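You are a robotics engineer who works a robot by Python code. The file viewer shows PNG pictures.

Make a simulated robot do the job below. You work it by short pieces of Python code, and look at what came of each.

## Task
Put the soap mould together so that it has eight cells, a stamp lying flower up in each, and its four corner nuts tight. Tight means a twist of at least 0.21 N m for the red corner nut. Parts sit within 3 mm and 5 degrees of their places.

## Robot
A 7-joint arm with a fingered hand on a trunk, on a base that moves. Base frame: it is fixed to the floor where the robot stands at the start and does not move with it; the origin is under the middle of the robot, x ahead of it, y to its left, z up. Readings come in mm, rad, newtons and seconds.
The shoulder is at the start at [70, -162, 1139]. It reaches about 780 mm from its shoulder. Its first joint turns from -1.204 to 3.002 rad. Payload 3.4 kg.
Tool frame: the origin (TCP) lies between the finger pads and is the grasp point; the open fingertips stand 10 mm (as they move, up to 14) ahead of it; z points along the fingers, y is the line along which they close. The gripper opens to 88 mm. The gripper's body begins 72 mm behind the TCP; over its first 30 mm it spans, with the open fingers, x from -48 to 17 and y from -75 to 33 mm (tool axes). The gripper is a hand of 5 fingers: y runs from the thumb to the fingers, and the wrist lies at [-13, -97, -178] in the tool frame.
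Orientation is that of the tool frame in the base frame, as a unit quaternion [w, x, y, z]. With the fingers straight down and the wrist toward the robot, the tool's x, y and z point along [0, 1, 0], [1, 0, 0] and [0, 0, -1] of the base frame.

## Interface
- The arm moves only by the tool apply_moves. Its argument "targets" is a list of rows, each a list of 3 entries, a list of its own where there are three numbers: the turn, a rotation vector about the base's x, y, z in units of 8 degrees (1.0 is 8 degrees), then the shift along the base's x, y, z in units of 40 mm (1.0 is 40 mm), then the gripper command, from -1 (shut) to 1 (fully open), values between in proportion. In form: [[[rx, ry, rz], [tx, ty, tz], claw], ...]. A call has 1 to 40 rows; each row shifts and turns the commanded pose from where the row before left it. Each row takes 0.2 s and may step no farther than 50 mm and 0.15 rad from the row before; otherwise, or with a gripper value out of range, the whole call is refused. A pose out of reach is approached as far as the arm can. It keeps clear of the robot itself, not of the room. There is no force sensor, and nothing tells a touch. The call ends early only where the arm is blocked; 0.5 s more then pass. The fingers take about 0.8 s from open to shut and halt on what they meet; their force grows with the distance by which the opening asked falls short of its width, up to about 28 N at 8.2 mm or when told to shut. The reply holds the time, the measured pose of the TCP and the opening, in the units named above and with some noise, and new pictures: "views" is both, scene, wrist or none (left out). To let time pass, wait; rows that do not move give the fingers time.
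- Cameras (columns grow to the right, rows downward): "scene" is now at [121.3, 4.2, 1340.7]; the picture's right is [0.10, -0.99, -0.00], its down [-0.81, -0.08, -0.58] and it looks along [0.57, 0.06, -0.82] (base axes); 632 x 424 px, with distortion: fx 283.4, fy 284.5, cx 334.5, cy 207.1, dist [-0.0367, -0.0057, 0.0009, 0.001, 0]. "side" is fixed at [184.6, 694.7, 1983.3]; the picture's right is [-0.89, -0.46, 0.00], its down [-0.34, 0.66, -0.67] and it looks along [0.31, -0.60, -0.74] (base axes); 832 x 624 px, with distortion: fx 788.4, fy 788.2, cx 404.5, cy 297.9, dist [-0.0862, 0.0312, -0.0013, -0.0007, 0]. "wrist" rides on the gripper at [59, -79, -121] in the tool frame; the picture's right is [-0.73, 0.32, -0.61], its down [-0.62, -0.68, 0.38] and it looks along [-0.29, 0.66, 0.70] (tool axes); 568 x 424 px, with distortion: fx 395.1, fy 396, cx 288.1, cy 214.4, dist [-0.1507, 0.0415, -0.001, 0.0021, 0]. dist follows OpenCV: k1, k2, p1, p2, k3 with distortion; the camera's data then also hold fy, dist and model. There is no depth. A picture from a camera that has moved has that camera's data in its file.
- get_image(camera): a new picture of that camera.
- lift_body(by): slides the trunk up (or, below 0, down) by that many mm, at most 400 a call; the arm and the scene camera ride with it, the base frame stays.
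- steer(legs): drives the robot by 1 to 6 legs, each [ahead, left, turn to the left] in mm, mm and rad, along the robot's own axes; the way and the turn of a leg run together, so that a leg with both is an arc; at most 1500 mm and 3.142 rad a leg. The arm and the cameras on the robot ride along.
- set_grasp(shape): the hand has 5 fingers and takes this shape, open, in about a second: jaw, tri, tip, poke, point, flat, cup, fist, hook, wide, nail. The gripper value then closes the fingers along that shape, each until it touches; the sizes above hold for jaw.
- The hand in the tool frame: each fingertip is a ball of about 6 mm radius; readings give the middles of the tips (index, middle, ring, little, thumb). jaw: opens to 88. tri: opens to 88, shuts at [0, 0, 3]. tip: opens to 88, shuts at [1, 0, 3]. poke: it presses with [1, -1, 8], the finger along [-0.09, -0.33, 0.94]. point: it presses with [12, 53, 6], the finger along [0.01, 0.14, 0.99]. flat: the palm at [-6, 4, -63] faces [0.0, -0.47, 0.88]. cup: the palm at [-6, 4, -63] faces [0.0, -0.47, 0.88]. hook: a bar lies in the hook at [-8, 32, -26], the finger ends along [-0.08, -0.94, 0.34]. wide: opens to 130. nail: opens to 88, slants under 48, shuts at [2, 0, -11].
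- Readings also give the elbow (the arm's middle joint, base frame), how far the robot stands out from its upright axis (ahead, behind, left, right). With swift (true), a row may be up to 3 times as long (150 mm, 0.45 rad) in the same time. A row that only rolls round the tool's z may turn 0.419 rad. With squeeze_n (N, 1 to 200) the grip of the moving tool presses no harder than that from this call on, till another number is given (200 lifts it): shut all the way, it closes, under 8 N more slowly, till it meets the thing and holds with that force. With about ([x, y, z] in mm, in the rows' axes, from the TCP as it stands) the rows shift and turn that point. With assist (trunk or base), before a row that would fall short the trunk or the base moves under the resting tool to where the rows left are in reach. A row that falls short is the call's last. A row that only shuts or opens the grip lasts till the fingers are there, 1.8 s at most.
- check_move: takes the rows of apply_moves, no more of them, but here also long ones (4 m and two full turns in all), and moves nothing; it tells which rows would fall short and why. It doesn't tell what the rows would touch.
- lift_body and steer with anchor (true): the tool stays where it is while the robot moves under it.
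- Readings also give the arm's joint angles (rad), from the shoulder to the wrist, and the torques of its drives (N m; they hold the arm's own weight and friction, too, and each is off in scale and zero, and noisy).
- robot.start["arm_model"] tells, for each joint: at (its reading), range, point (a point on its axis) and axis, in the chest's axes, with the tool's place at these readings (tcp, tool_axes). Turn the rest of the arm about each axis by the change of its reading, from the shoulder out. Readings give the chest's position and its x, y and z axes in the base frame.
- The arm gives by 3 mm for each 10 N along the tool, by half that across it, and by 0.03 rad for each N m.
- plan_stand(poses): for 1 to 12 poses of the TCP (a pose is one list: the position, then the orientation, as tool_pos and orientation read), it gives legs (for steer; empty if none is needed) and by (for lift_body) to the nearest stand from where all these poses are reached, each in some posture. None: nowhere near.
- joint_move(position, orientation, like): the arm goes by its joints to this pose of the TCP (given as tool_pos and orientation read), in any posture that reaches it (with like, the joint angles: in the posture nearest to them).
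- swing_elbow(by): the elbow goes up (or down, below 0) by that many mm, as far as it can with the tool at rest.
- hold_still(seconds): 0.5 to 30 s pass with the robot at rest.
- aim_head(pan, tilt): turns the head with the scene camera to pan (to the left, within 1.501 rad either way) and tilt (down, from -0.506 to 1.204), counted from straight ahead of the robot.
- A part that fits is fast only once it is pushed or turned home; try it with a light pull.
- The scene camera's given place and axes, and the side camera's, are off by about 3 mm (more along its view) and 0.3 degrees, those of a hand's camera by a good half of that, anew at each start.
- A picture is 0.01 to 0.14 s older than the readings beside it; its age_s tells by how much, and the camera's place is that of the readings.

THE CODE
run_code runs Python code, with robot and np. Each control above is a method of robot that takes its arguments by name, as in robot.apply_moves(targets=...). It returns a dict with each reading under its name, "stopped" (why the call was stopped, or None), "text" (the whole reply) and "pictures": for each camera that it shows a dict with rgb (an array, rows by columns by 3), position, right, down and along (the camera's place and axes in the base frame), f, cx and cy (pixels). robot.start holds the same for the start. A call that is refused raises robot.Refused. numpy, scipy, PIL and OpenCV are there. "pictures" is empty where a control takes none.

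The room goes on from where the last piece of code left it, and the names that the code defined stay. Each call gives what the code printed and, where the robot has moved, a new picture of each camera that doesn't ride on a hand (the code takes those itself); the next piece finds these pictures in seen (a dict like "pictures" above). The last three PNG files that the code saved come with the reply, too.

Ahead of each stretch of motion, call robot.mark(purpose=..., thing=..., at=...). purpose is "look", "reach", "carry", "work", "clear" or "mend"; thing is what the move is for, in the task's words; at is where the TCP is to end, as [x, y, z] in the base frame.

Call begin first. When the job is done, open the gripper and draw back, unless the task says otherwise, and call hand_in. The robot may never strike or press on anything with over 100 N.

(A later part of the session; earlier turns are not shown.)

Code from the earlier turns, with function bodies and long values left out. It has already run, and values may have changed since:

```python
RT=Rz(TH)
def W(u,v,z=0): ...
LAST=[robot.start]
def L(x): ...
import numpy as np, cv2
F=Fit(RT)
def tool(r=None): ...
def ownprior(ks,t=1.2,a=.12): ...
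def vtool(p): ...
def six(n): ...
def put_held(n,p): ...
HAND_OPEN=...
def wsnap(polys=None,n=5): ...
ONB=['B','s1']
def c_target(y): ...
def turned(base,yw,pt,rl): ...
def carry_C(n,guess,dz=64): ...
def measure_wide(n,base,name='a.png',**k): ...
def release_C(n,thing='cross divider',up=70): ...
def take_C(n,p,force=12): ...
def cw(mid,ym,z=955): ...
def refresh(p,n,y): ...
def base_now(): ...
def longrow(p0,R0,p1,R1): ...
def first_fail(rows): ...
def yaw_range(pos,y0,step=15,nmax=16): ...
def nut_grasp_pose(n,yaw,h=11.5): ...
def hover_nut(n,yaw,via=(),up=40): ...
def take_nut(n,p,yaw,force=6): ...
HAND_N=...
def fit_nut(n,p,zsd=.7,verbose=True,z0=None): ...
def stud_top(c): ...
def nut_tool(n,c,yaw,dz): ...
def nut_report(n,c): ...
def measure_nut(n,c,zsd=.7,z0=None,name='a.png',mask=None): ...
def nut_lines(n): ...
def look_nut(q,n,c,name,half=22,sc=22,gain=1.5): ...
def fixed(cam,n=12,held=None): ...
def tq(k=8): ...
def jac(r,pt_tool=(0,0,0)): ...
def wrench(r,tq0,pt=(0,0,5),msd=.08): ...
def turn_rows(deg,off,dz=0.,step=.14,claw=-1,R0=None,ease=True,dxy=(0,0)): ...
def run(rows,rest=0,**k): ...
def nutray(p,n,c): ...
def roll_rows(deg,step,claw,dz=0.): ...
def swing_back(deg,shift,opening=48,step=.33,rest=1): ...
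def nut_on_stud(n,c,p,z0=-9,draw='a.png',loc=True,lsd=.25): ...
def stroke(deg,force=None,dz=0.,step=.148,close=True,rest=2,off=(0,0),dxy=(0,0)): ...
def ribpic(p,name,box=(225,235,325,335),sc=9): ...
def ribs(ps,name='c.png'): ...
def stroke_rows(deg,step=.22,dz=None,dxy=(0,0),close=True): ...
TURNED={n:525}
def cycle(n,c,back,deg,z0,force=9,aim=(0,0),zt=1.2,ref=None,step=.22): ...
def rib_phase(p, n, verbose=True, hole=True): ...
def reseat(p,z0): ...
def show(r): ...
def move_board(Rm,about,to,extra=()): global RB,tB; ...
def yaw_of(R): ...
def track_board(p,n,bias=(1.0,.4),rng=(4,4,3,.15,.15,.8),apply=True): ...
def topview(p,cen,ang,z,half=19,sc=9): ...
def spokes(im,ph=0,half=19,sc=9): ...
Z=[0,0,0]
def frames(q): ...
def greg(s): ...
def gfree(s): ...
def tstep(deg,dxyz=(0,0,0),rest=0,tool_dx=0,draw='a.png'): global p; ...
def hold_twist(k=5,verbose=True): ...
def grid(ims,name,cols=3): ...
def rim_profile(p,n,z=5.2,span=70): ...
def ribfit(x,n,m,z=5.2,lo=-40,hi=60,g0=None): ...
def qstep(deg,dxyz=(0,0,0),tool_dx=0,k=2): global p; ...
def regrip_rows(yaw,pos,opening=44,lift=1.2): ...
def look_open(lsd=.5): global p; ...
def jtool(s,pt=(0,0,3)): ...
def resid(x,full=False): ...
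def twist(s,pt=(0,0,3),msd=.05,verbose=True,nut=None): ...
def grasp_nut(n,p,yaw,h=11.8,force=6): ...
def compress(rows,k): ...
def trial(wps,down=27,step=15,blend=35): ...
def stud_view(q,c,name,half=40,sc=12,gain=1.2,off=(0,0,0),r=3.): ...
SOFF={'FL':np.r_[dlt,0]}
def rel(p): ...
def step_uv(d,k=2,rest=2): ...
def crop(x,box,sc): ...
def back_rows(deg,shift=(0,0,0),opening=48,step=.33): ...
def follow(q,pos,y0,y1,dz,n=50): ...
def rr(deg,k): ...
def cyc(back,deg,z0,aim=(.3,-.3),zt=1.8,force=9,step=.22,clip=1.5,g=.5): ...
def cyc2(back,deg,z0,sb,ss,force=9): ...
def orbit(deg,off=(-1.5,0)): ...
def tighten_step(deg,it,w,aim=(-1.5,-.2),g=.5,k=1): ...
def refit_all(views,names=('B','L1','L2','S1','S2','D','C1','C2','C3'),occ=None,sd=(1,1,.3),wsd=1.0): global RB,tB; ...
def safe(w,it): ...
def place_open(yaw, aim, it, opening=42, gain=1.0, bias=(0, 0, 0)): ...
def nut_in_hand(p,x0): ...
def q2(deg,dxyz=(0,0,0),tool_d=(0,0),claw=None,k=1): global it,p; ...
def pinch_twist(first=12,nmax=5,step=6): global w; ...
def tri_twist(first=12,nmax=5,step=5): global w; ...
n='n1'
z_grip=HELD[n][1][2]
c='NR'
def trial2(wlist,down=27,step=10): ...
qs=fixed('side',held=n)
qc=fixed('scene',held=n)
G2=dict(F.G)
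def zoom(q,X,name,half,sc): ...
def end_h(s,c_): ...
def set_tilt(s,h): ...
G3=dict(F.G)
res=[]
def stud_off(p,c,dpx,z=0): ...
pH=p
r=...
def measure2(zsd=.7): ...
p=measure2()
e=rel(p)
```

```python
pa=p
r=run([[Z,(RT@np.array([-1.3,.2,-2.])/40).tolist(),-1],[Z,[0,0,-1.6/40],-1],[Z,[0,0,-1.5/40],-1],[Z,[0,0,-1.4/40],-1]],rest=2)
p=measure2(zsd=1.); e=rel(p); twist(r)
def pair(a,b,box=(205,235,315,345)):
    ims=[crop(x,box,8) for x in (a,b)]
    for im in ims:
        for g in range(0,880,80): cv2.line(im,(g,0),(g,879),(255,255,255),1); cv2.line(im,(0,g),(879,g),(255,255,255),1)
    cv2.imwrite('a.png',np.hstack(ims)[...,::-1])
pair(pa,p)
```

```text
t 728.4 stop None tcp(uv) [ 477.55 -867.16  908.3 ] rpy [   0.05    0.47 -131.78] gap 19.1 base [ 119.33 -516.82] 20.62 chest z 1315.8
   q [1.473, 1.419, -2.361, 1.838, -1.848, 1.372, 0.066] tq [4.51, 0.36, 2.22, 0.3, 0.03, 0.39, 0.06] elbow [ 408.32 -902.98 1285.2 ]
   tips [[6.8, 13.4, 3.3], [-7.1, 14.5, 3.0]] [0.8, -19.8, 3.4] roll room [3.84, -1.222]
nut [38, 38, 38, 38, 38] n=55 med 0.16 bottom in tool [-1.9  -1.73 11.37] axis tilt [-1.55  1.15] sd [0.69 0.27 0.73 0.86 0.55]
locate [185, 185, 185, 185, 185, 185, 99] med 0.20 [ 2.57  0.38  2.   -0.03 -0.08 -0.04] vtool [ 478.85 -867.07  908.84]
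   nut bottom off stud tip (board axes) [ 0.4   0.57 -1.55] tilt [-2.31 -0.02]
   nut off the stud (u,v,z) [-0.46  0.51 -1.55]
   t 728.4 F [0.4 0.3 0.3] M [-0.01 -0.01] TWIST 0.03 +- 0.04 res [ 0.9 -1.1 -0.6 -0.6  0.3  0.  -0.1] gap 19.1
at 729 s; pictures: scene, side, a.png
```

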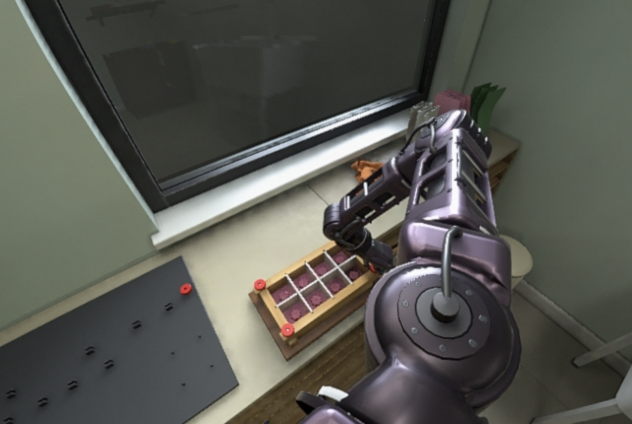

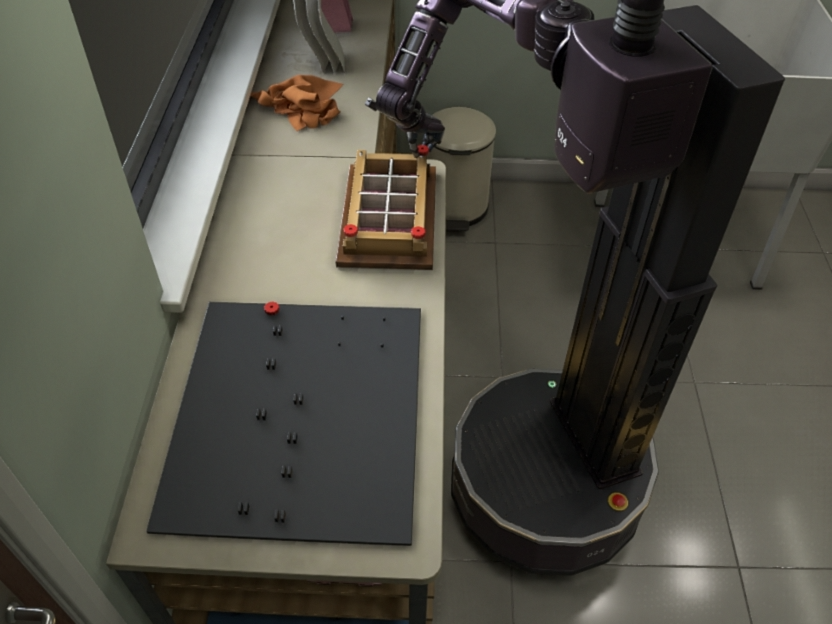

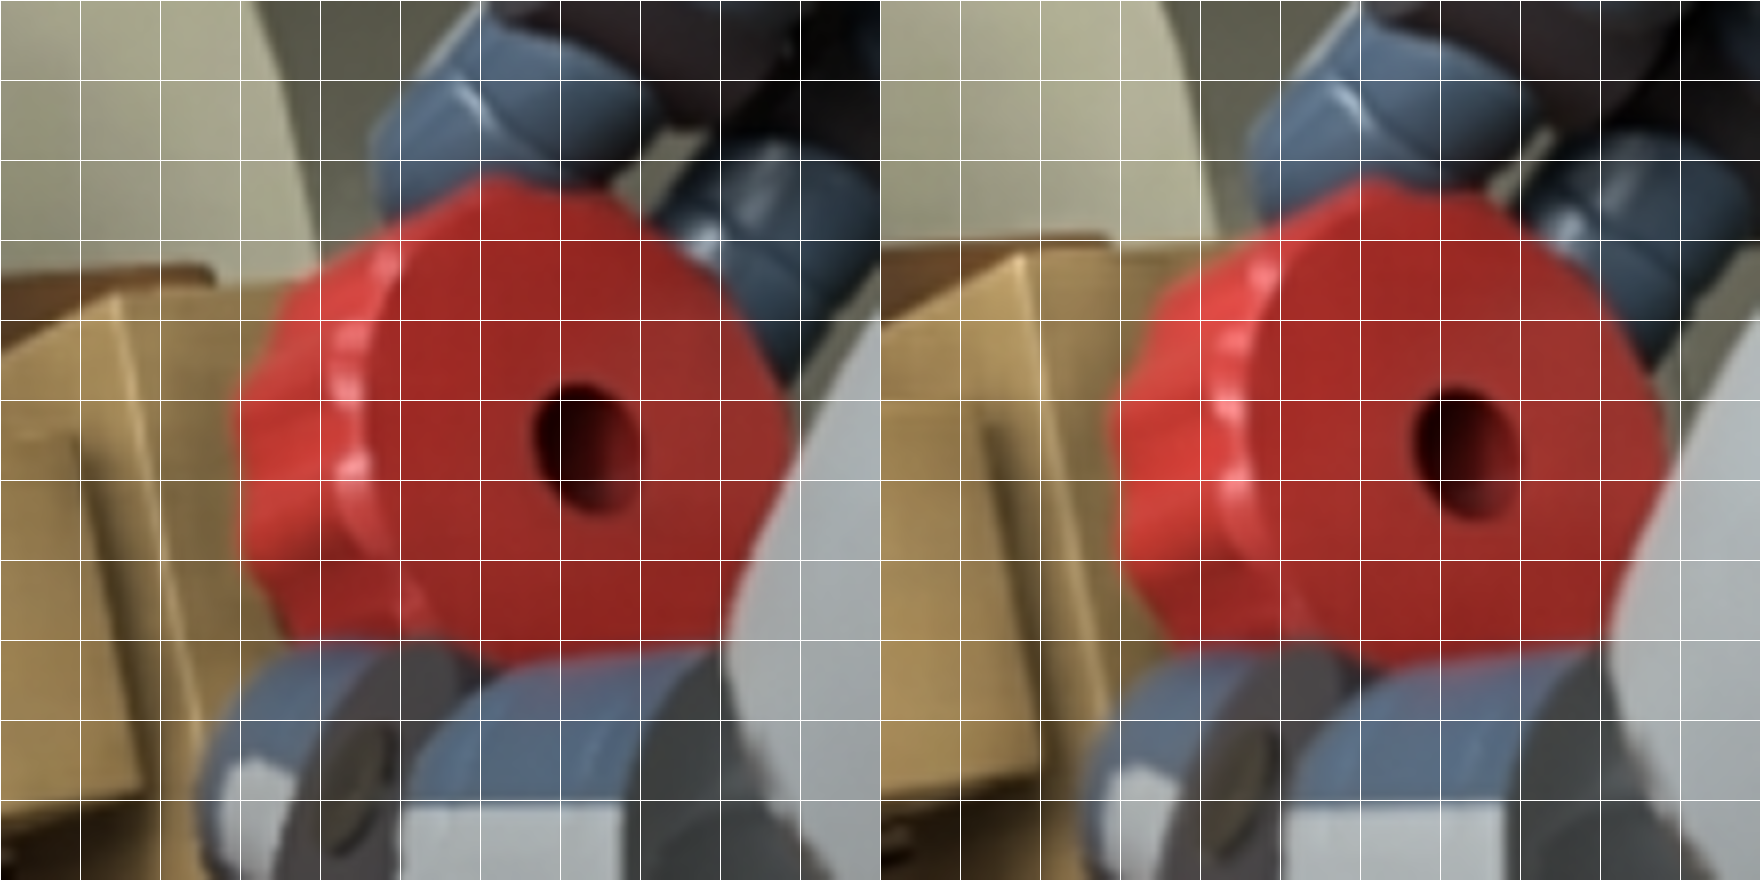

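```python
r=run([[Z,(RT@np.array([.1,-.2,-1.8])/40).tolist(),-1]]*2,rest=0); w=twist(r)
if w[2]<2.5:
    r=run([[Z,[0,0,-1.8/40],-1]]*2,rest=1); w=twist(r)
p=wsnap(HAND_N); d,it=nut_on_stud(n,c,p,z0=-8,lsd=.5); pair(pa,p)
print(first_fail([[[0,0,-10/8],Z,-1]]*38))
```

```text
t 730.4 stop None tcp(uv) [ 477.92 -867.78  904.7 ] rpy [   0.06    0.36 -131.89] gap 18.5 base [ 119.33 -516.82] 20.62 chest z 1315.8
   q [1.463, 1.408, -2.363, 1.824, -1.843, 1.358, 0.065] tq [4.31, 0.56, 2.25, 0.22, -0.17, 0.34, 0.04] elbow [ 412.   -900.29 1287.6 ]
   tips [[6.8, 13.4, 3.3], [-7.1, 14.5, 3.0]] [0.8, -19.8, 3.4] roll room [3.665, -1.222]
   t 730.4 F [0.8 0.3 1. ] M [-0.  0.] TWIST -0.02 +- 0.04 res [ 0.1 -0.6 -0.1 -0.1  0.   0.   0. ] gap 18.5
t 731.1 stop None tcp(uv) [ 477.35 -868.06  901.6 ] rpy [   0.05    0.47 -131.78] gap 18.5 base [ 119.33 -516.82] 20.62 chest z 1315.9
   q [1.452, 1.4, -2.365, 1.819, -1.845, 1.346, 0.07] tq [3.45, 0.59, 1.79, 0.4, 0.27, 0.19, 0.03] elbow [ 415.92 -902.78 1284.9 ]
   tips [[6.8, 13.4, 3.3], [-7.1, 14.5, 3.0]] [0.8, -19.8, 3.4] roll room [3.491, -1.222]
   t 731.1 F [-0.2  0.7  3.6] M [-0.01 -0.01] TWIST 0.05 +- 0.04 res [-0.4 -0.9  0.3 -0.9  0.4  0.1 -0.2] gap 18.5
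locate [158, 158, 158, 158, 48] n=482 med 0.51 inl 0.56 [ 4.94  1.52  2.18  0.08  0.2  -0.14] sd [0.13 0.19 0.14]
   nut [50, 50, 50, 50, 50] n=76 med 0.26 off tip [ 0.14  0.05 -7.43] sd [0.38 0.15 0.47] in tool [-3.13  0.13 13.71] vtool [ 480.81 -867.03  905.3 ]
(35, '(row 35: joint 6, 7 at its end (1 is at the shoulder); short')
at 731 s; pictures: scene, side, a.png
```

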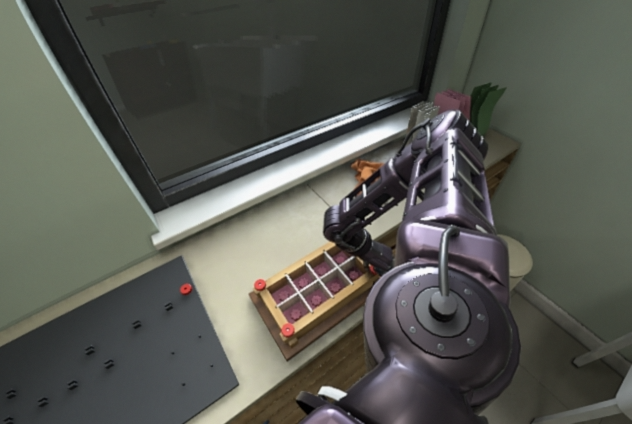

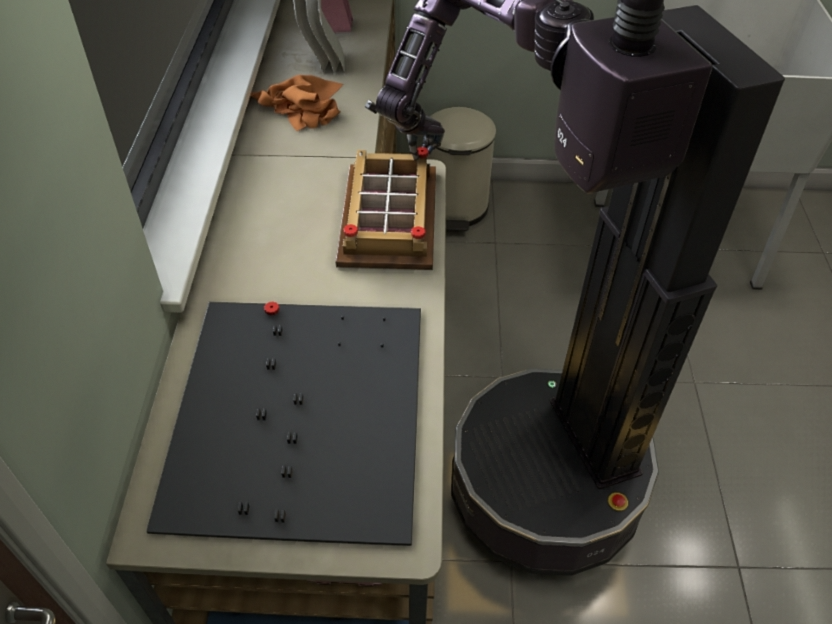

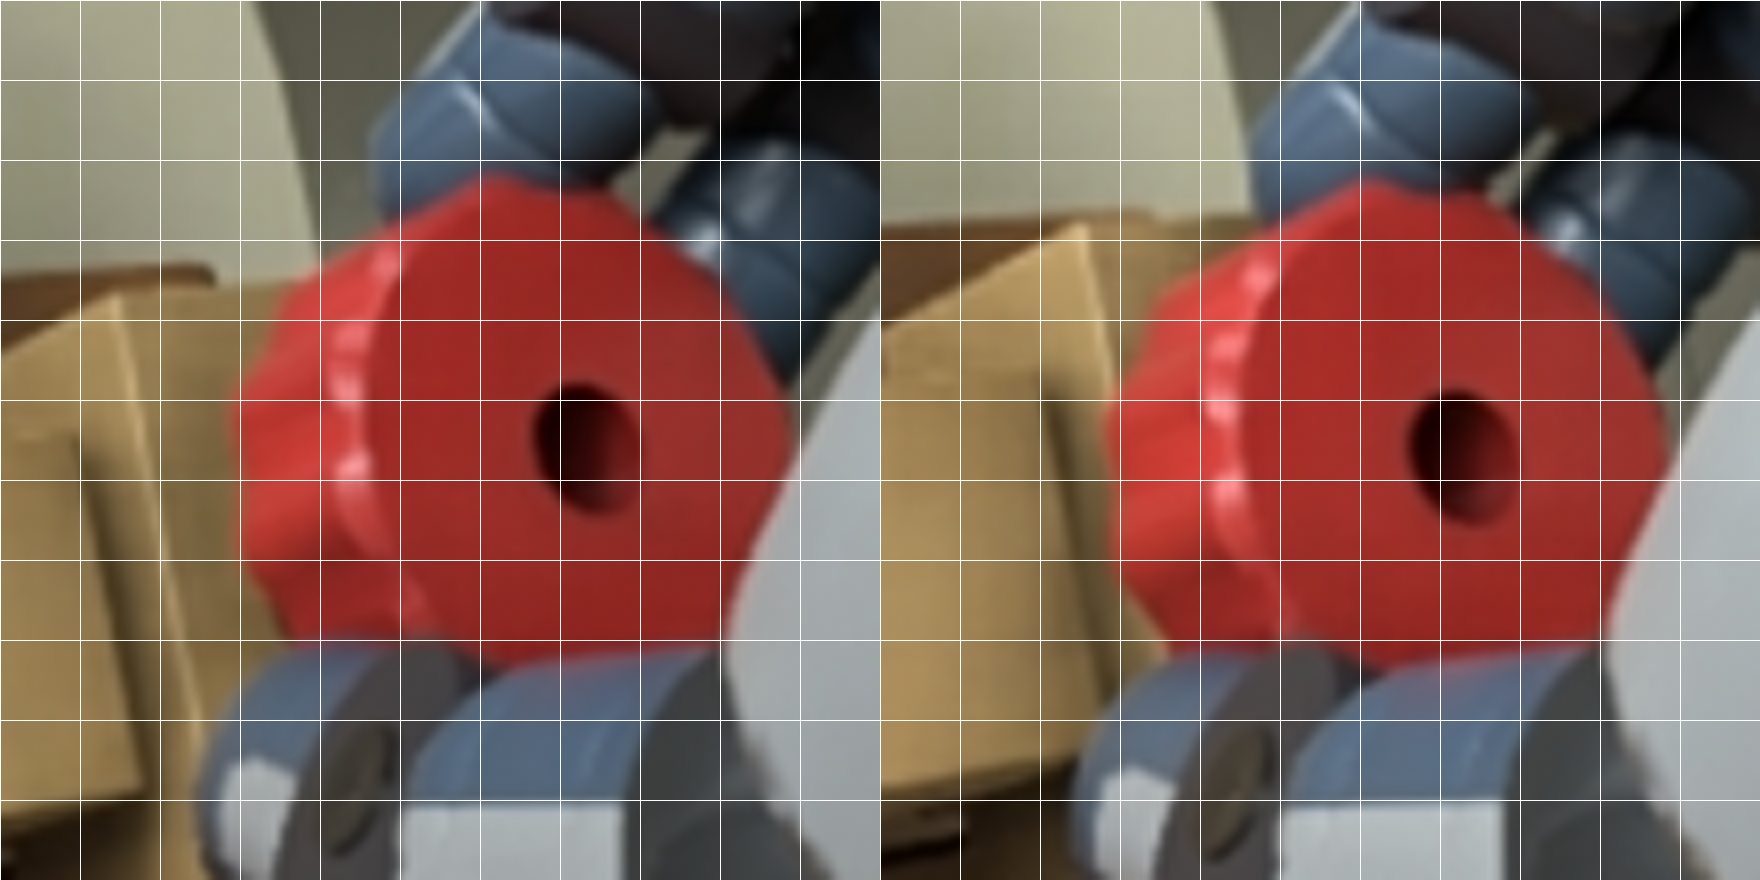

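```python
robot.mark(purpose='work',thing='corner nut',at=L(W(*(stud_top(c)+[0,0,2]))))
TURNED[n]=0; y0=yaw_of(tool()[1])
r=stroke(312,10,dz=-.9,step=.148,close=False,rest=1,off=(-1.5,-1.3)); did=(y0-yaw_of(tool()[1])-312+180)%360-180+312; TURNED[n]+=did; print(did); twist(r)
p=wsnap(HAND_N); d,it=nut_on_stud(n,c,p,z0=-9,lsd=.5)
print(first_fail(back_rows(330)),first_fail([[[0,0,-5/8],Z,-1]]*10))
```

```text
t 739.4 stop None tcp(uv) [ 477.32 -866.94  901.5 ] rpy [  0.11  -0.03 -84.14] gap 17.7 base [ 119.33 -516.82] 20.62 chest z 1315.3
   q [1.175, 1.506, -2.19, 2.077, 0.623, -1.36, 2.854] tq [2.6, 2.44, 1.36, 1.47, 0.49, -0.16, 0.01] elbow [ 383.02 -919.73 1280.6 ]
   tips [[8.5, 13.0, 2.3], [-7.1, 14.5, 3.0]] [1.0, -19.1, 2.5] roll room [0.349, -1.745]
312.35611641585047
   t 739.4 F [-1.4 -0.4  2.1] M [ 0.   -0.03] TWIST 0.09 +- 0.04 res [ 1.6 -0.8 -0.  -0.8  0.8 -0.1 -0.4] gap 17.7
locate [215, 215, 215, 192, 71] n=619 med 0.27 inl 0.70 [ 1.74  1.04 -0.78  0.12  0.07  0.41] sd [0.19 0.15 0.1 ]
   nut [48, 48, 48, 48, 48] n=74 med 0.25 off tip [-0.29 -0.29 -9.67] sd [0.18 0.36 0.48] in tool [-2.29 -1.1  11.2 ] vtool [ 480.33 -866.21  900.55]
(None, '') (6, '(row 6: joint 6, 7 at its end (1 is at the shoulder); short ')
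at 739 s; pictures: scene, side, a.png
```

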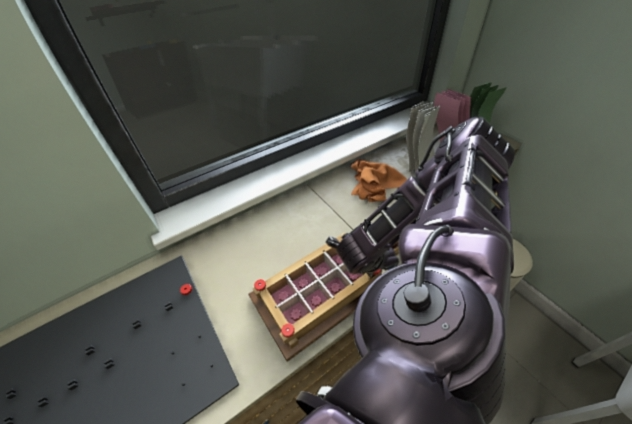

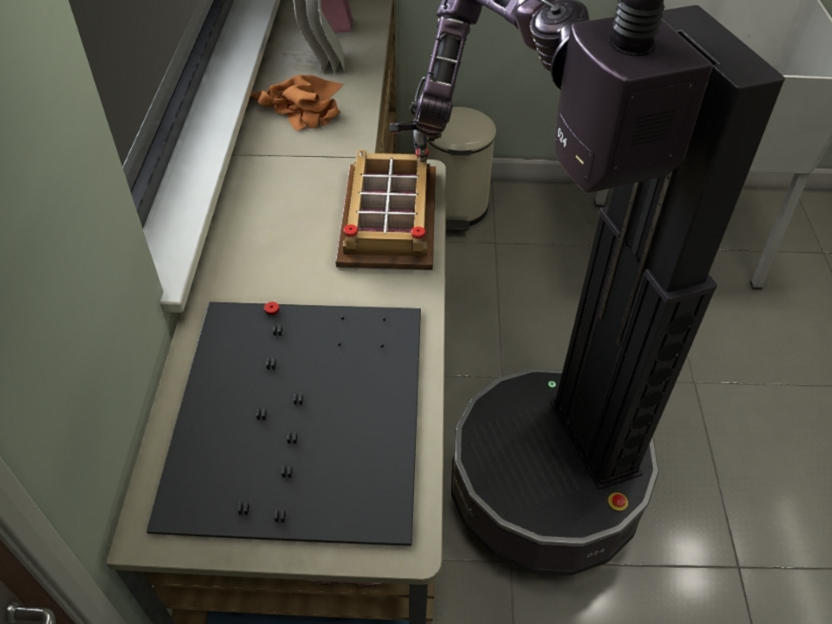

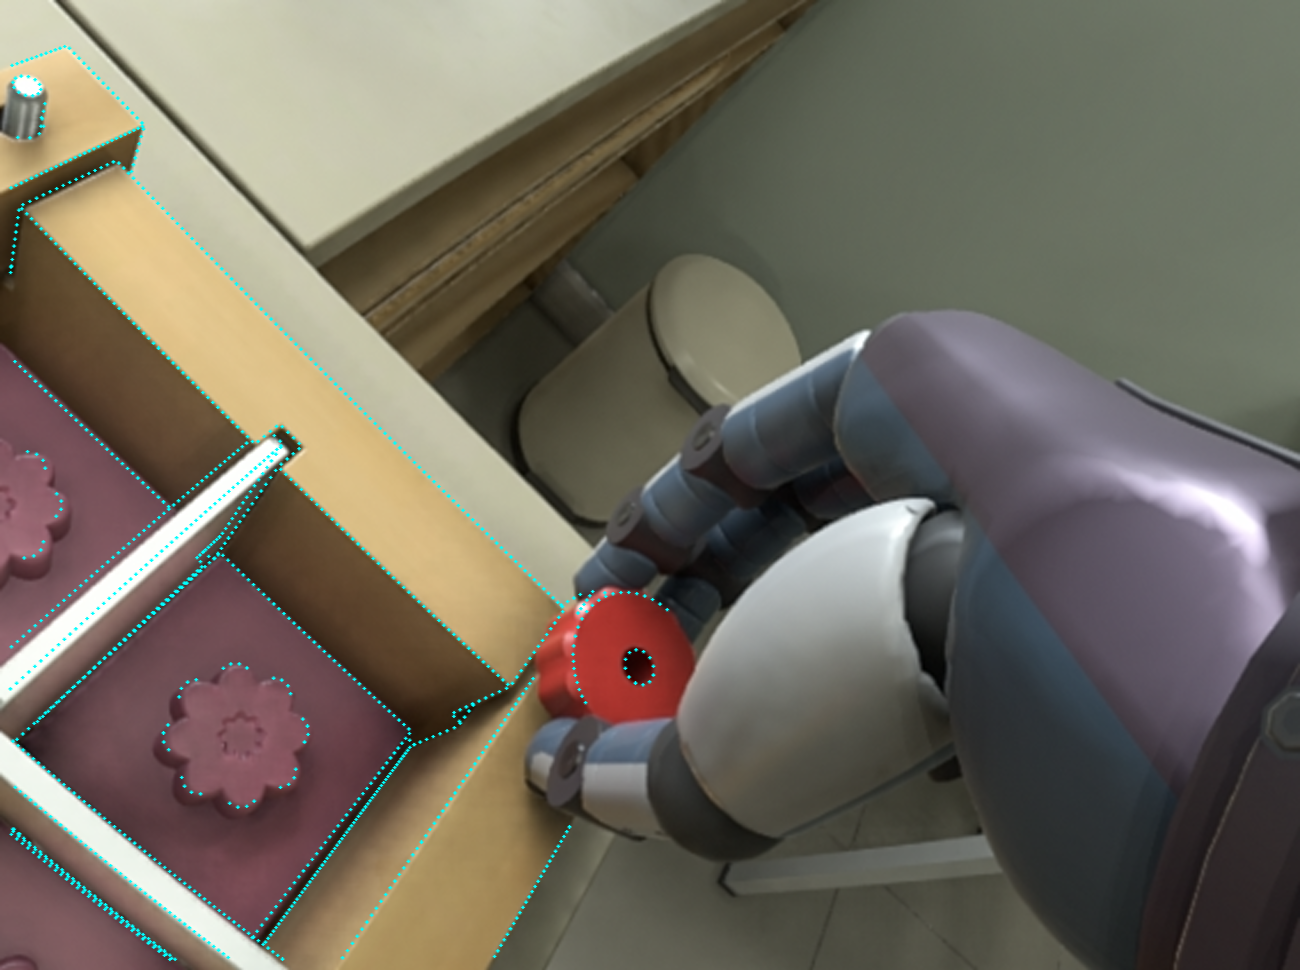

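```python
def upd_wall(s,h):
    F.G[s+'.z']=h/2; F.G[s+'.rx']=0.; best=None
    for sg in(1,-1):
        F.G[s+'.ry']=sg*np.degrees(h/256); e=end_h(s,{'L1':'FR','L2':'NR'}[s])
        if best is None or e>best[0]: best=(e,F.G[s+'.ry'])
    F.G[s+'.ry']=best[1]
def cyc3(back,deg,wall,aim=(-2.3,-.4),force=11,step=.22,depth0=8.3,check=True):
    depth=min(12.4,depth0+TURNED[n]/360); h=12.4-depth; upd_wall(wall,min(h,H0[wall]))
    tgt=stud_top(c)+[aim[0],aim[1],-depth+13.4]; d=tgt-tool()[0]
    r=swing_back(back,np.r_[np.clip(d[:2],-2.5,2.5)*.6,np.clip(d[2],-2,4)],rest=1)
    p0=wsnap(HAND_OPEN,n=3); d0,it=nut_on_stud(n,c,p0,z0=-depth,draw='b.png',lsd=.5)
    assert not r['stopped'] and 'out of reach' not in r['text'] and np.linalg.norm(it[:2]-[-.8,-.3])<3.4
    y0=yaw_of(tool()[1]); dxy=np.clip((tgt-tool()[0])[:2],-2,2)*.3
    rows=stroke_rows(deg,dxy=dxy,step=step); rows[0][1]=[0,0,float(np.clip(tgt[2]-.8-tool()[0][2],-2,0))/40]
    r=run(rows,rest=1,squeeze_n=force); did=(y0-yaw_of(tool()[1])-deg+180)%360-180+deg; TURNED[n]+=did; w=twist(r)
    depth=min(12.4,depth0+TURNED[n]/360); upd_wall(wall,min(12.4-depth,H0[wall]))
    p=wsnap(HAND_N); d1,it=nut_on_stud(n,c,p,z0=-depth,lsd=.5); print('did %.0f turned %.0f'%(did,TURNED[n]),'short' if 'out of reach' in r['text'] else '')
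    return p0,p,w
H0={'L2':3.9,'L1':3.1}
p0,p,w=cyc3(315,330,'L2')
```

```text
t 745.2 stop None tcp(uv) [ 475.03 -866.64  901.9 ] rpy [  -0.33   -0.15 -128.77] gap 48.7 base [ 119.33 -516.82] 20.62 chest z 1314.5
   q [1.339, 1.414, -2.231, 1.836, -1.888, 1.388, 0.044] tq [4.06, 1.57, 2.24, 0.78, -0.08, 0.43, 0.04] elbow [ 409.24 -905.73 1284.  ]
   tips [[7.1, 30.0, 3.0], [-7.3, 30.2, 2.5]] [-0.5, -31.7, 3.1] roll room [3.84, -1.047]
locate [110, 109, 108, 108, 46] n=360 med 0.39 inl 0.67 [ 5.27  0.17  2.34 -0.07  0.07 -0.18] sd [0.13 0.3  0.15]
   nut [54, 54, 54, 54, 54] n=81 med 0.22 off tip [ 0.22  0.36 -9.44] sd [0.29 0.11 0.39] in tool [-2.29  1.28 16.04] vtool [ 481.17 -865.13  905.61]
t 753.2 stop None tcp(uv) [ 476.87 -865.3   902.4 ] rpy [ -0.23   0.03 -99.12] gap 19.2 base [ 119.33 -516.82] 20.62 chest z 1312.0
   q [1.15, 1.475, -2.1, 2.019, 0.84, -1.412, 2.972] tq [3.79, 1.87, 2.62, 1.9, 0.28, 0.07, 0.06] elbow [ 389.79 -913.29 1275.8 ]
   tips [[6.7, 15.4, 3.8], [-7.4, 14.9, 3.1]] [0.0, -18.3, 3.3] roll room [0.0, -2.094]
   t 753.2 F [-0.3 -2.5  0.7] M [-0.   -0.03] TWIST 0.12 +- 0.04 res [ 0.3 -0.9  0.5 -1.   0.7 -0.1 -0.4] gap 19.2
locate [187, 164, 164, 164, 103] n=493 med 0.20 inl 0.78 [ 3.11  0.11 -0.84  0.   -0.02  0.07] sd [0.2  0.2  0.12]
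   nut [50, 50, 50, 50, 50] n=78 med 0.22 off tip [ -0.22  -0.07 -10.51] sd [0.25 0.3  0.44] in tool [-1.48  0.37 13.21] vtool [ 479.56 -864.96  901.72]
did 330 turned 643
at 753 s; pictures: scene, side, b.png, a.png
```

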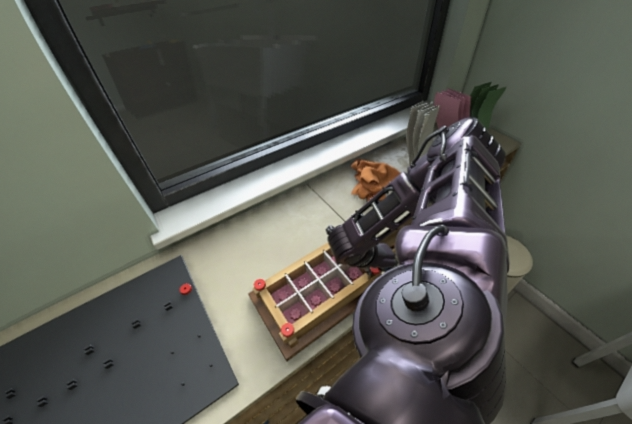

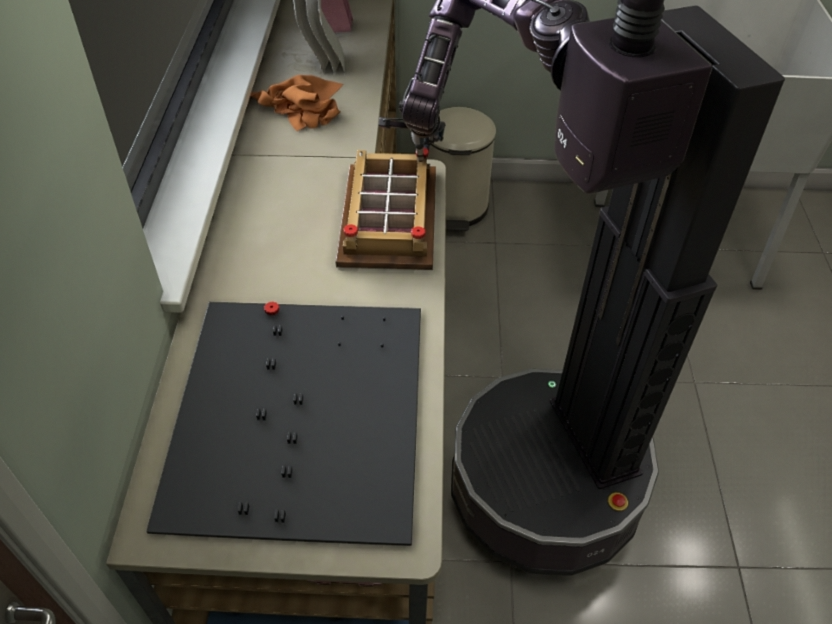

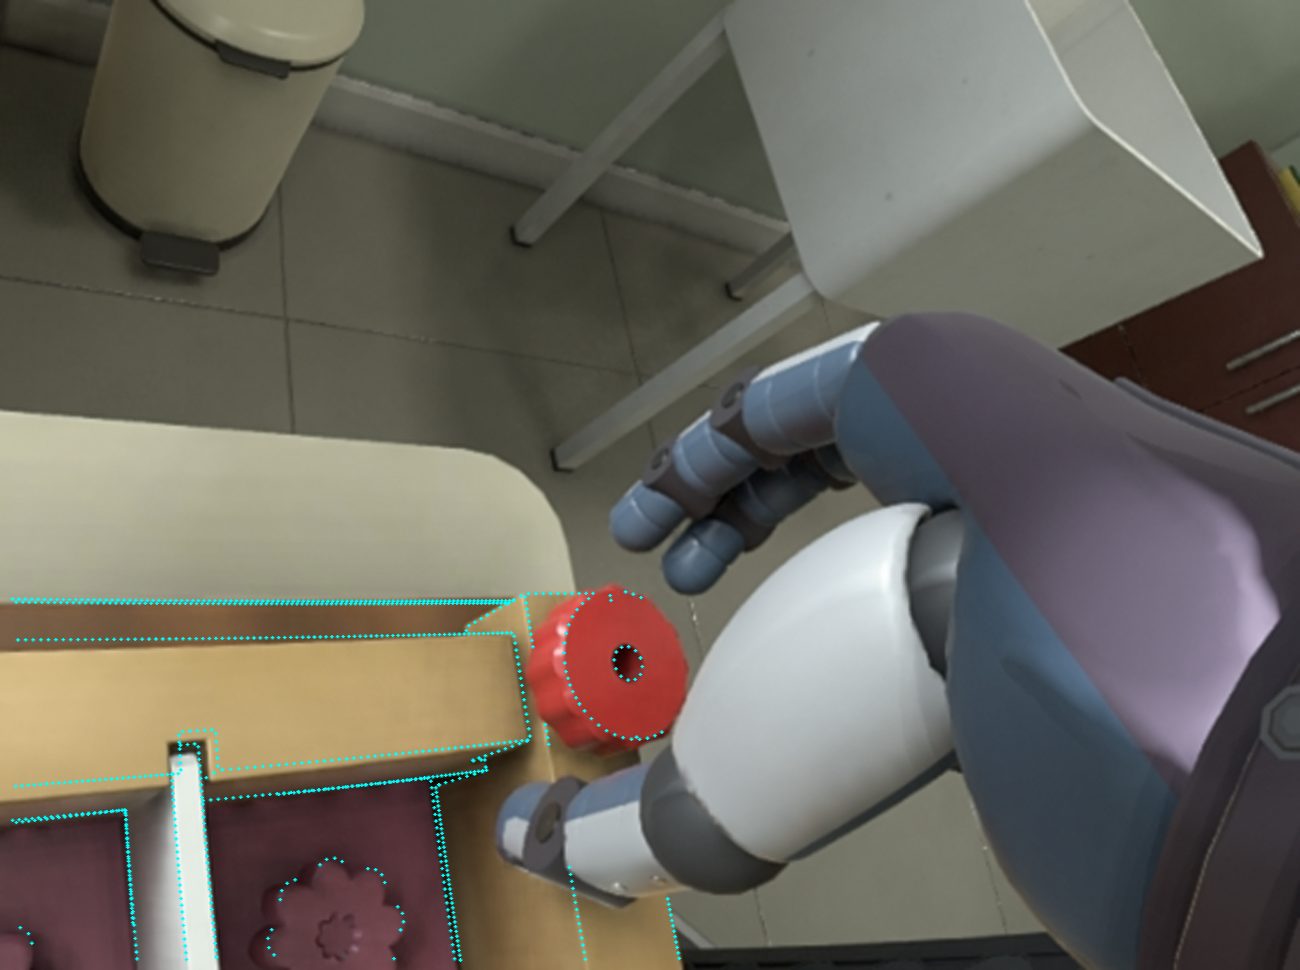

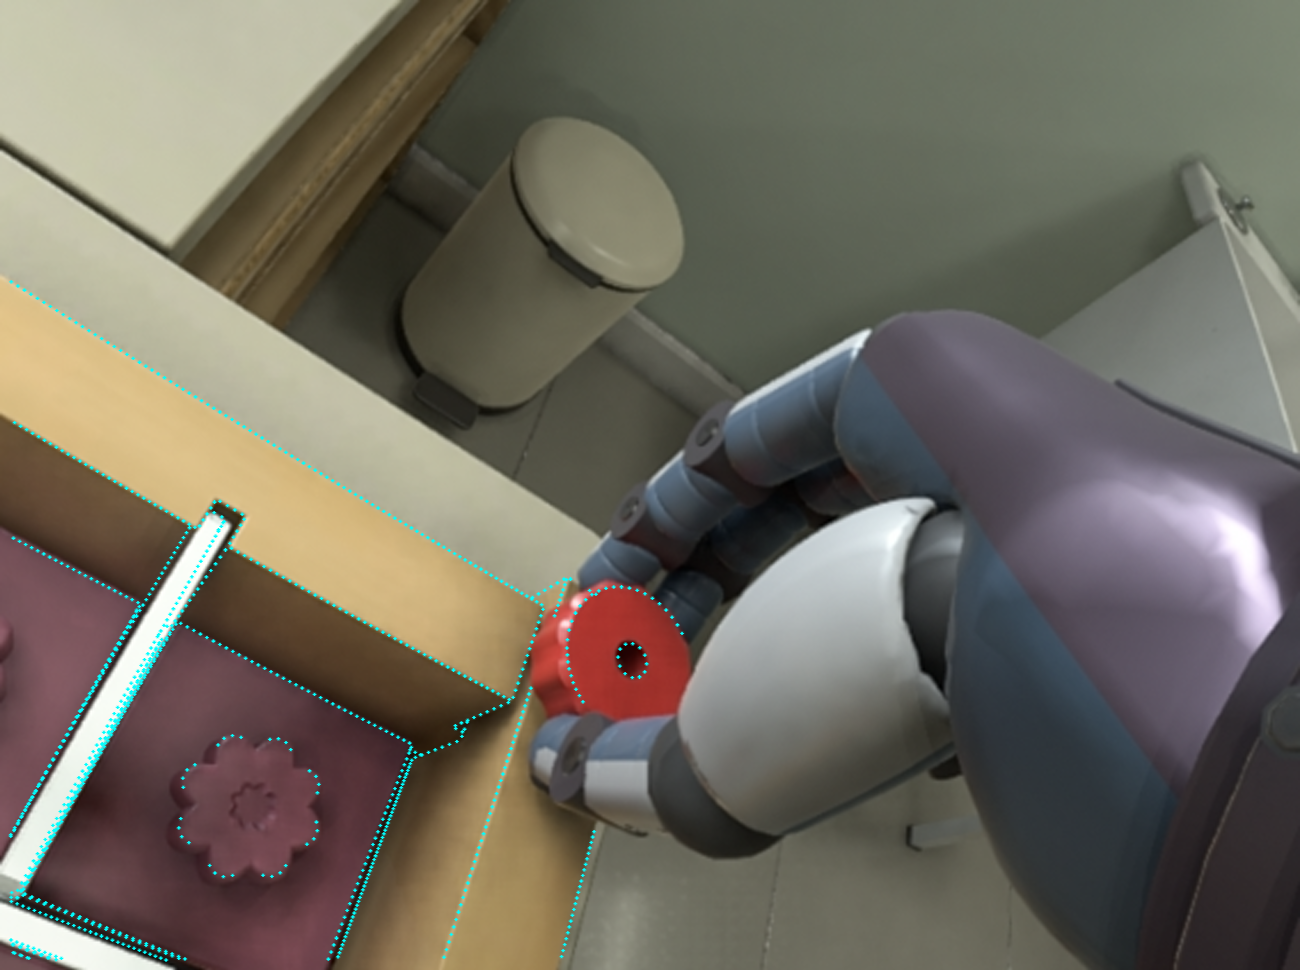

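```python
ribA=ribfit(p,n,12,lo=-55,hi=15); print(ribA)
p0,p,w=cyc3(330,330,'L2',force=12,depth0=8.6); print(ribfit(p0,n,12,lo=-55,hi=55),ribfit(p,n,12,lo=-55,hi=15))
```

```text
(np.float64(4.422512410440755), np.float64(0.17261330082915075), np.float64(0.12764880328508613))
would fall short: row 13, 14, 15, 16, 17, 18, 19, 20, 21, 22 (row 13: joint 3, 6 at its end (1 is at the shoulder); short by 2.0 mm and 0.297 rad; another posture of the arm reaches the last pose; with assist the robot looks for a place from which the rows are in reach)
fingertips at the last pose, as now bent (base frame): [[802.0, -597.0, 898.0], [788.0, -594.0, 898.0], [779.0, -572.0, 956.0], [770.0, -570.0, 960.0], [803.0, -563.0, 898.0]]
Traceback (most recent call last):
  File "code325", line 2, in <module>
    p0,p,w=cyc3(330,330,'L2',force=12,depth0=8.6); print(ribfit(p0,n,12,lo=-55,hi=55),ribfit(p,n,12,lo=-55,hi=15))
           ~~~~^^^^^^^^^^^^^^^^^^^^^^^^^^^^^^^^^^
  File "code324", line 10, in cyc3
    r=swing_back(back,np.r_[np.clip(d[:2],-2.5,2.5)*.6,np.clip(d[2],-2,4)],rest=1)
  File "code187", line 6, in swing_back
    return run(rows,rest=rest)
  File "code184", line 9, in run
    if 'every row is in reach' not in ck['text']: print(ck['text']); raise RuntimeError('out of reach')
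                                                                     ^^^^^^^^^^^^^^^^^^^^^^^^^^^^^^^^^^
RuntimeError: out of reach
at 753 s; pictures: scene, side
```

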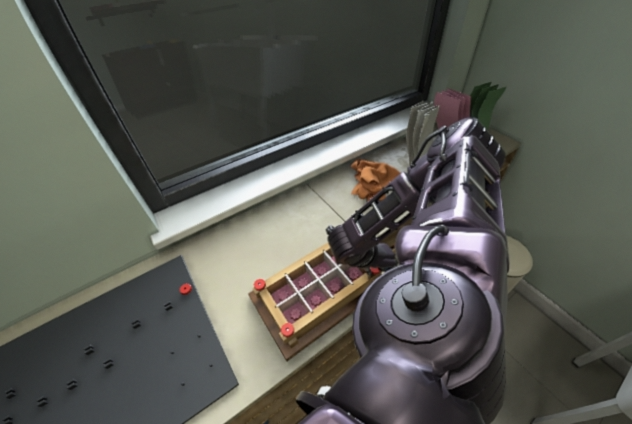

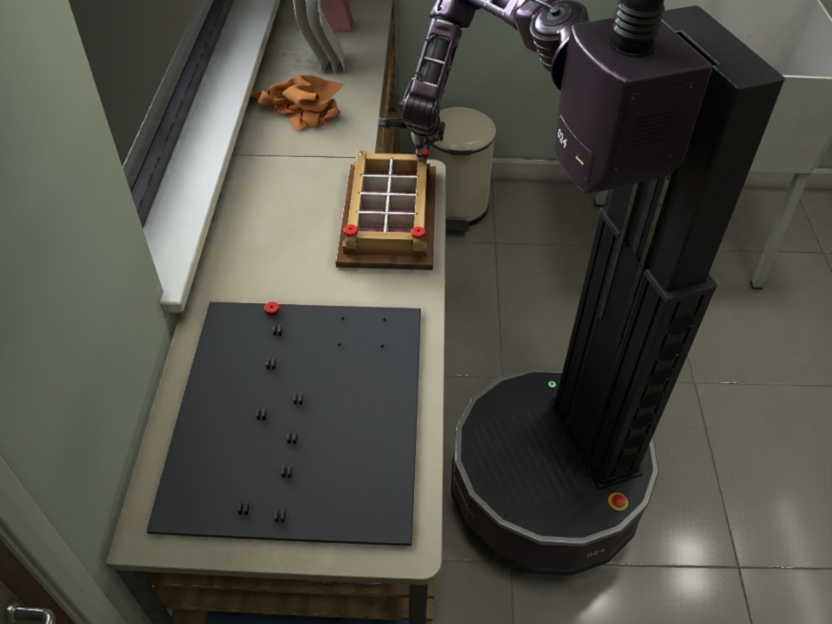

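```python
import inspect
print(tool(), TURNED, n, c)
```

```text
(array([ 476.87, -865.3 ,  902.4 ]), array([[ 0.99, -0.16, -0.  ],
       [-0.16, -0.99,  0.  ],
       [-0.  , -0.  , -1.  ]])) {'n3': 1560, 'n2': np.float64(1456.6564796593298), 'n1': np.float64(642.7046492674208)} n1 NR
at 753 s; pictures: none, as the robot has not moved
```

```python
for deg in (240,270,300,315,330):
    for st in (.12,.15,.2,.25,.3,.33,.4):
        rows=back_rows(deg,(0,0,.8),step=st)
        if len(rows)>40: continue
        print(deg,st,len(rows),first_fail(rows))
print(LAST[0]['text'])
```

```text
240 0.12 36 (None, '')
240 0.15 29 (24, '(row 24: joint 3, 6 at its end (1 is at the shoulder); short')
240 0.2 23 (19, '(row 19: joint 3, 6 at its end (1 is at the shoulder); short')
240 0.25 19 (None, '')
240 0.3 17 (14, '(row 14: joint 3, 6 at its end (1 is at the shoulder); short')
240 0.33 16 (13, '(row 13: joint 3, 6 at its end (1 is at the shoulder); short')
240 0.4 14 (None, '')
270 0.12 40 (29, '(row 29: joint 3, 6 at its end (1 is at the shoulder); short')
270 0.15 33 (24, '(row 24: joint 3, 6 at its end (1 is at the shoulder); short')
270 0.2 26 (19, '(row 19: joint 3, 6 at its end (1 is at the shoulder); short')
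270 0.25 22 (16, '(row 16: joint 3, 6 at its end (1 is at the shoulder); short')
270 0.3 19 (14, '(row 14: joint 3, 6 at its end (1 is at the shoulder); short')
270 0.33 17 (12, '(row 12: joint 3, 6 at its end (1 is at the shoulder); short')
270 0.4 15 (11, '(row 11: joint 3, 6 at its end (1 is at the shoulder); short')
300 0.15 36 (24, '(row 24: joint 3, 6 at its end (1 is at the shoulder); short')
300 0.2 28 (18, '(row 18: joint 3, 6 at its end (1 is at the shoulder); short')
300 0.25 24 (16, '(row 16: joint 3, 6 at its end (1 is at the shoulder); short')
300 0.3 20 (13, '(row 13: joint 3, 6 at its end (1 is at the shoulder); short')
300 0.33 19 (12, '(row 12: joint 3, 6 at its end (1 is at the shoulder); short')
300 0.4 16 (None, '')
315 0.15 38 (24, '(row 24: joint 3, 6 at its end (1 is at the shoulder); short')
315 0.2 30 (19, '(row 19: joint 3, 6 at its end (1 is at the shoulder); short')
315 0.25 25 (None, '')
315 0.3 21 (13, '(row 13: joint 3, 6 at its end (1 is at the shoulder); short')
315 0.33 20 (None, '')
315 0.4 17 (11, '(row 11: joint 3, 6 at its end (1 is at the shoulder); short')
330 0.15 40 (24, '(row 24: joint 3, 6 at its end (1 is at the shoulder); short')
330 0.2 31 (19, '(row 19: joint 3, 6 at its end (1 is at the shoulder); short')
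330 0.25 26 (None, '')
330 0.3 22 (13, '(row 13: joint 3, 6 at its end (1 is at the shoulder); short')
330 0.33 21 (13, '(row 13: joint 3, 6 at its end (1 is at the shoulder); short')
330 0.4 18 (11, '(row 11: joint 3, 6 at its end (1 is at the shoulder); short')
time: 753.2
tool_pos: [798.9, -581.3, 902.4]
orientation: [0.0, 0.99, 0.139, -0.002]
finger_gap: 19.2
shape: tri
fingertips: [[6.7, 15.4, 3.8], [-7.4, 14.9, 3.1], [-20.7, -4.1, -55.2], [-30.7, -3.7, -59.0], [0.0, -18.3, 3.3]]
joint angles: [1.15, 1.475, -2.1, 2.019, 0.84, -1.412, 2.972]
joint torques: [3.79, 1.87, 2.62, 1.9, 0.28, 0.07, 0.06]
elbow: [740.4, -661.7, 1275.8]
joints allow a turn about the tool's z of: [0.0, -2.094]
trunk travel left (down, up): [-801.0, 139.0]
robot x, y, heading: [327.3, -417.4, 0.798]
stands out: [331.0, 261.0, 261.0, 535.0]
chest position: [329.7, -421.6, 1312.0]
chest axes: [[0.697, 0.7171, 0.0005], [-0.7171, 0.697, 0.0029], [0.0017, -0.0024, 1.0]]
head pan, tilt: [-1.002, 0.798]
at 753 s; pictures: scene, side
```

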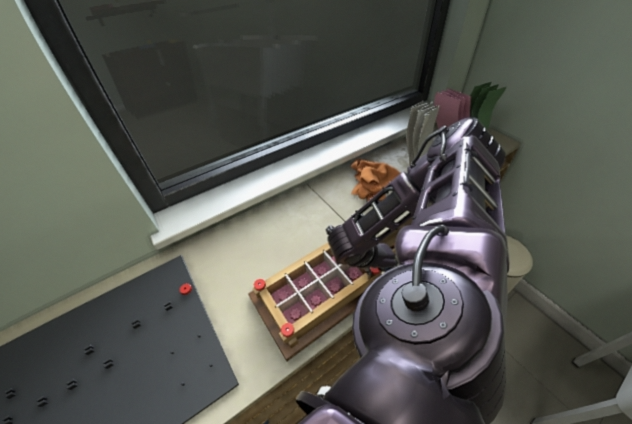

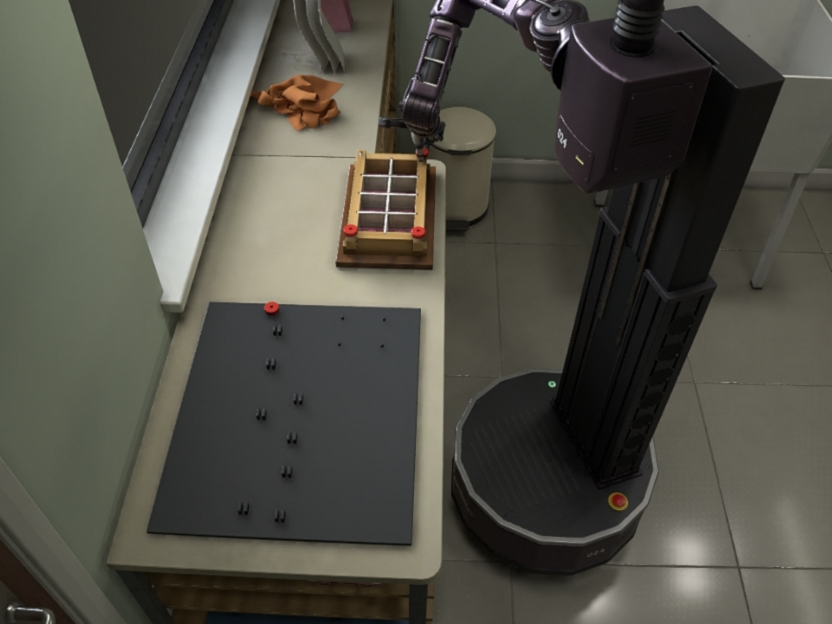

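```python
def test_geom(dshift,deg=320,steps=(.25,.3,.33,.38)):
    res=[]
    for st in steps:
        pre=[[Z,(RT@np.array(dshift,float)/40/2).tolist(),0.]]*2
        rows=pre+back_rows(deg,(0,0,.8),step=st)[1:]
        res.append(first_fail(rows)[0])
    return res
for dz in (-60,-40,-20,-10,10,20,40):
    print('trunk',-dz,test_geom([0,0,dz]))
for d in ([20,0,0],[-20,0,0],[0,20,0],[0,-20,0],[0,40,0],[-40,0,0]):
    print(d,test_geom(d))
```

```text
trunk 60 [12, 11, 10, 9]
trunk 40 [12, 11, 10, 9]
trunk 20 [12, 11, 10, 9]
trunk 10 [12, 11, 10, 9]
trunk -10 [None, None, None, None]
trunk -20 [None, None, None, None]
trunk -40 [2, 2, 2, 2]
[20, 0, 0] [None, None, None, None]
[-20, 0, 0] [12, 11, 10, 9]
[0, 20, 0] [2, 2, 2, 2]
[0, -20, 0] [16, 15, 13, 12]
[0, 40, 0] [1, 1, 1, 1]
[-40, 0, 0] [2, 2, 2, 2]
at 753 s; pictures: scene, side
```

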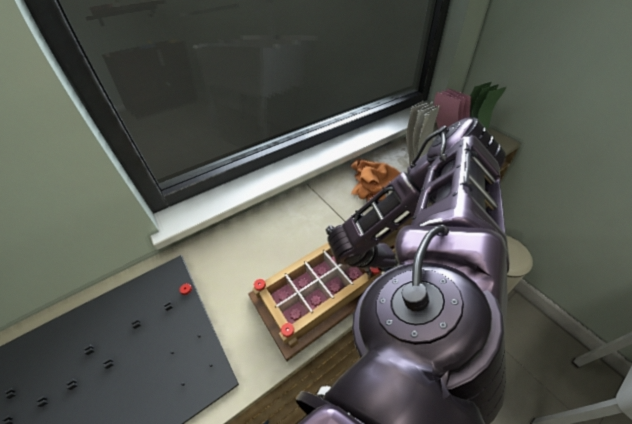

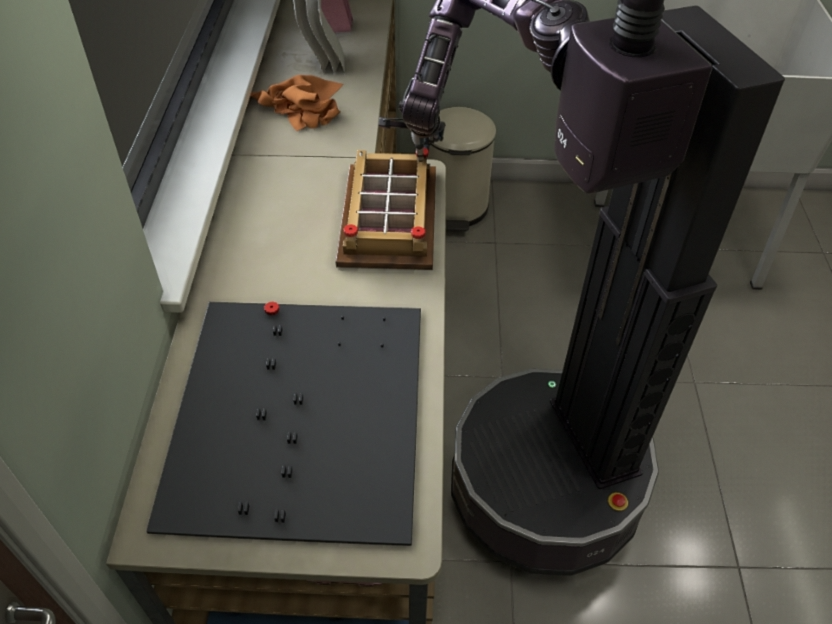

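```python
def roll(deg,step,cl=0.):
    k=int(np.ceil(abs(np.radians(deg))/step)); return [[[0,0,deg/k/8],Z,cl]]*k
for dz in (10,15,20,25,30):
    out=[]
    for st in (.28,.33,.4):
        for total in (315,330):
            rows=roll(45,st)+[[Z,[0,0,dz/40],0.]]+roll(total-45,st)+roll(-(total-8),.4)
            out.append((len(rows),first_fail(rows)[0]) if len(rows)<=40 else None)
    print(dz,out)
```

```text
10 [(35, None), (37, None), (33, None), (35, None), (29, None), (31, None)]
15 [(35, None), (37, None), (33, None), (35, None), (29, None), (31, None)]
20 [(35, None), (37, None), (33, None), (35, None), (29, None), (31, None)]
25 [(35, None), (37, None), (33, None), (35, 35), (29, 29), (31, None)]
30 [(35, None), (37, 22), (33, None), (35, 20), (29, None), (31, 16)]
at 753 s; pictures: scene, side
```

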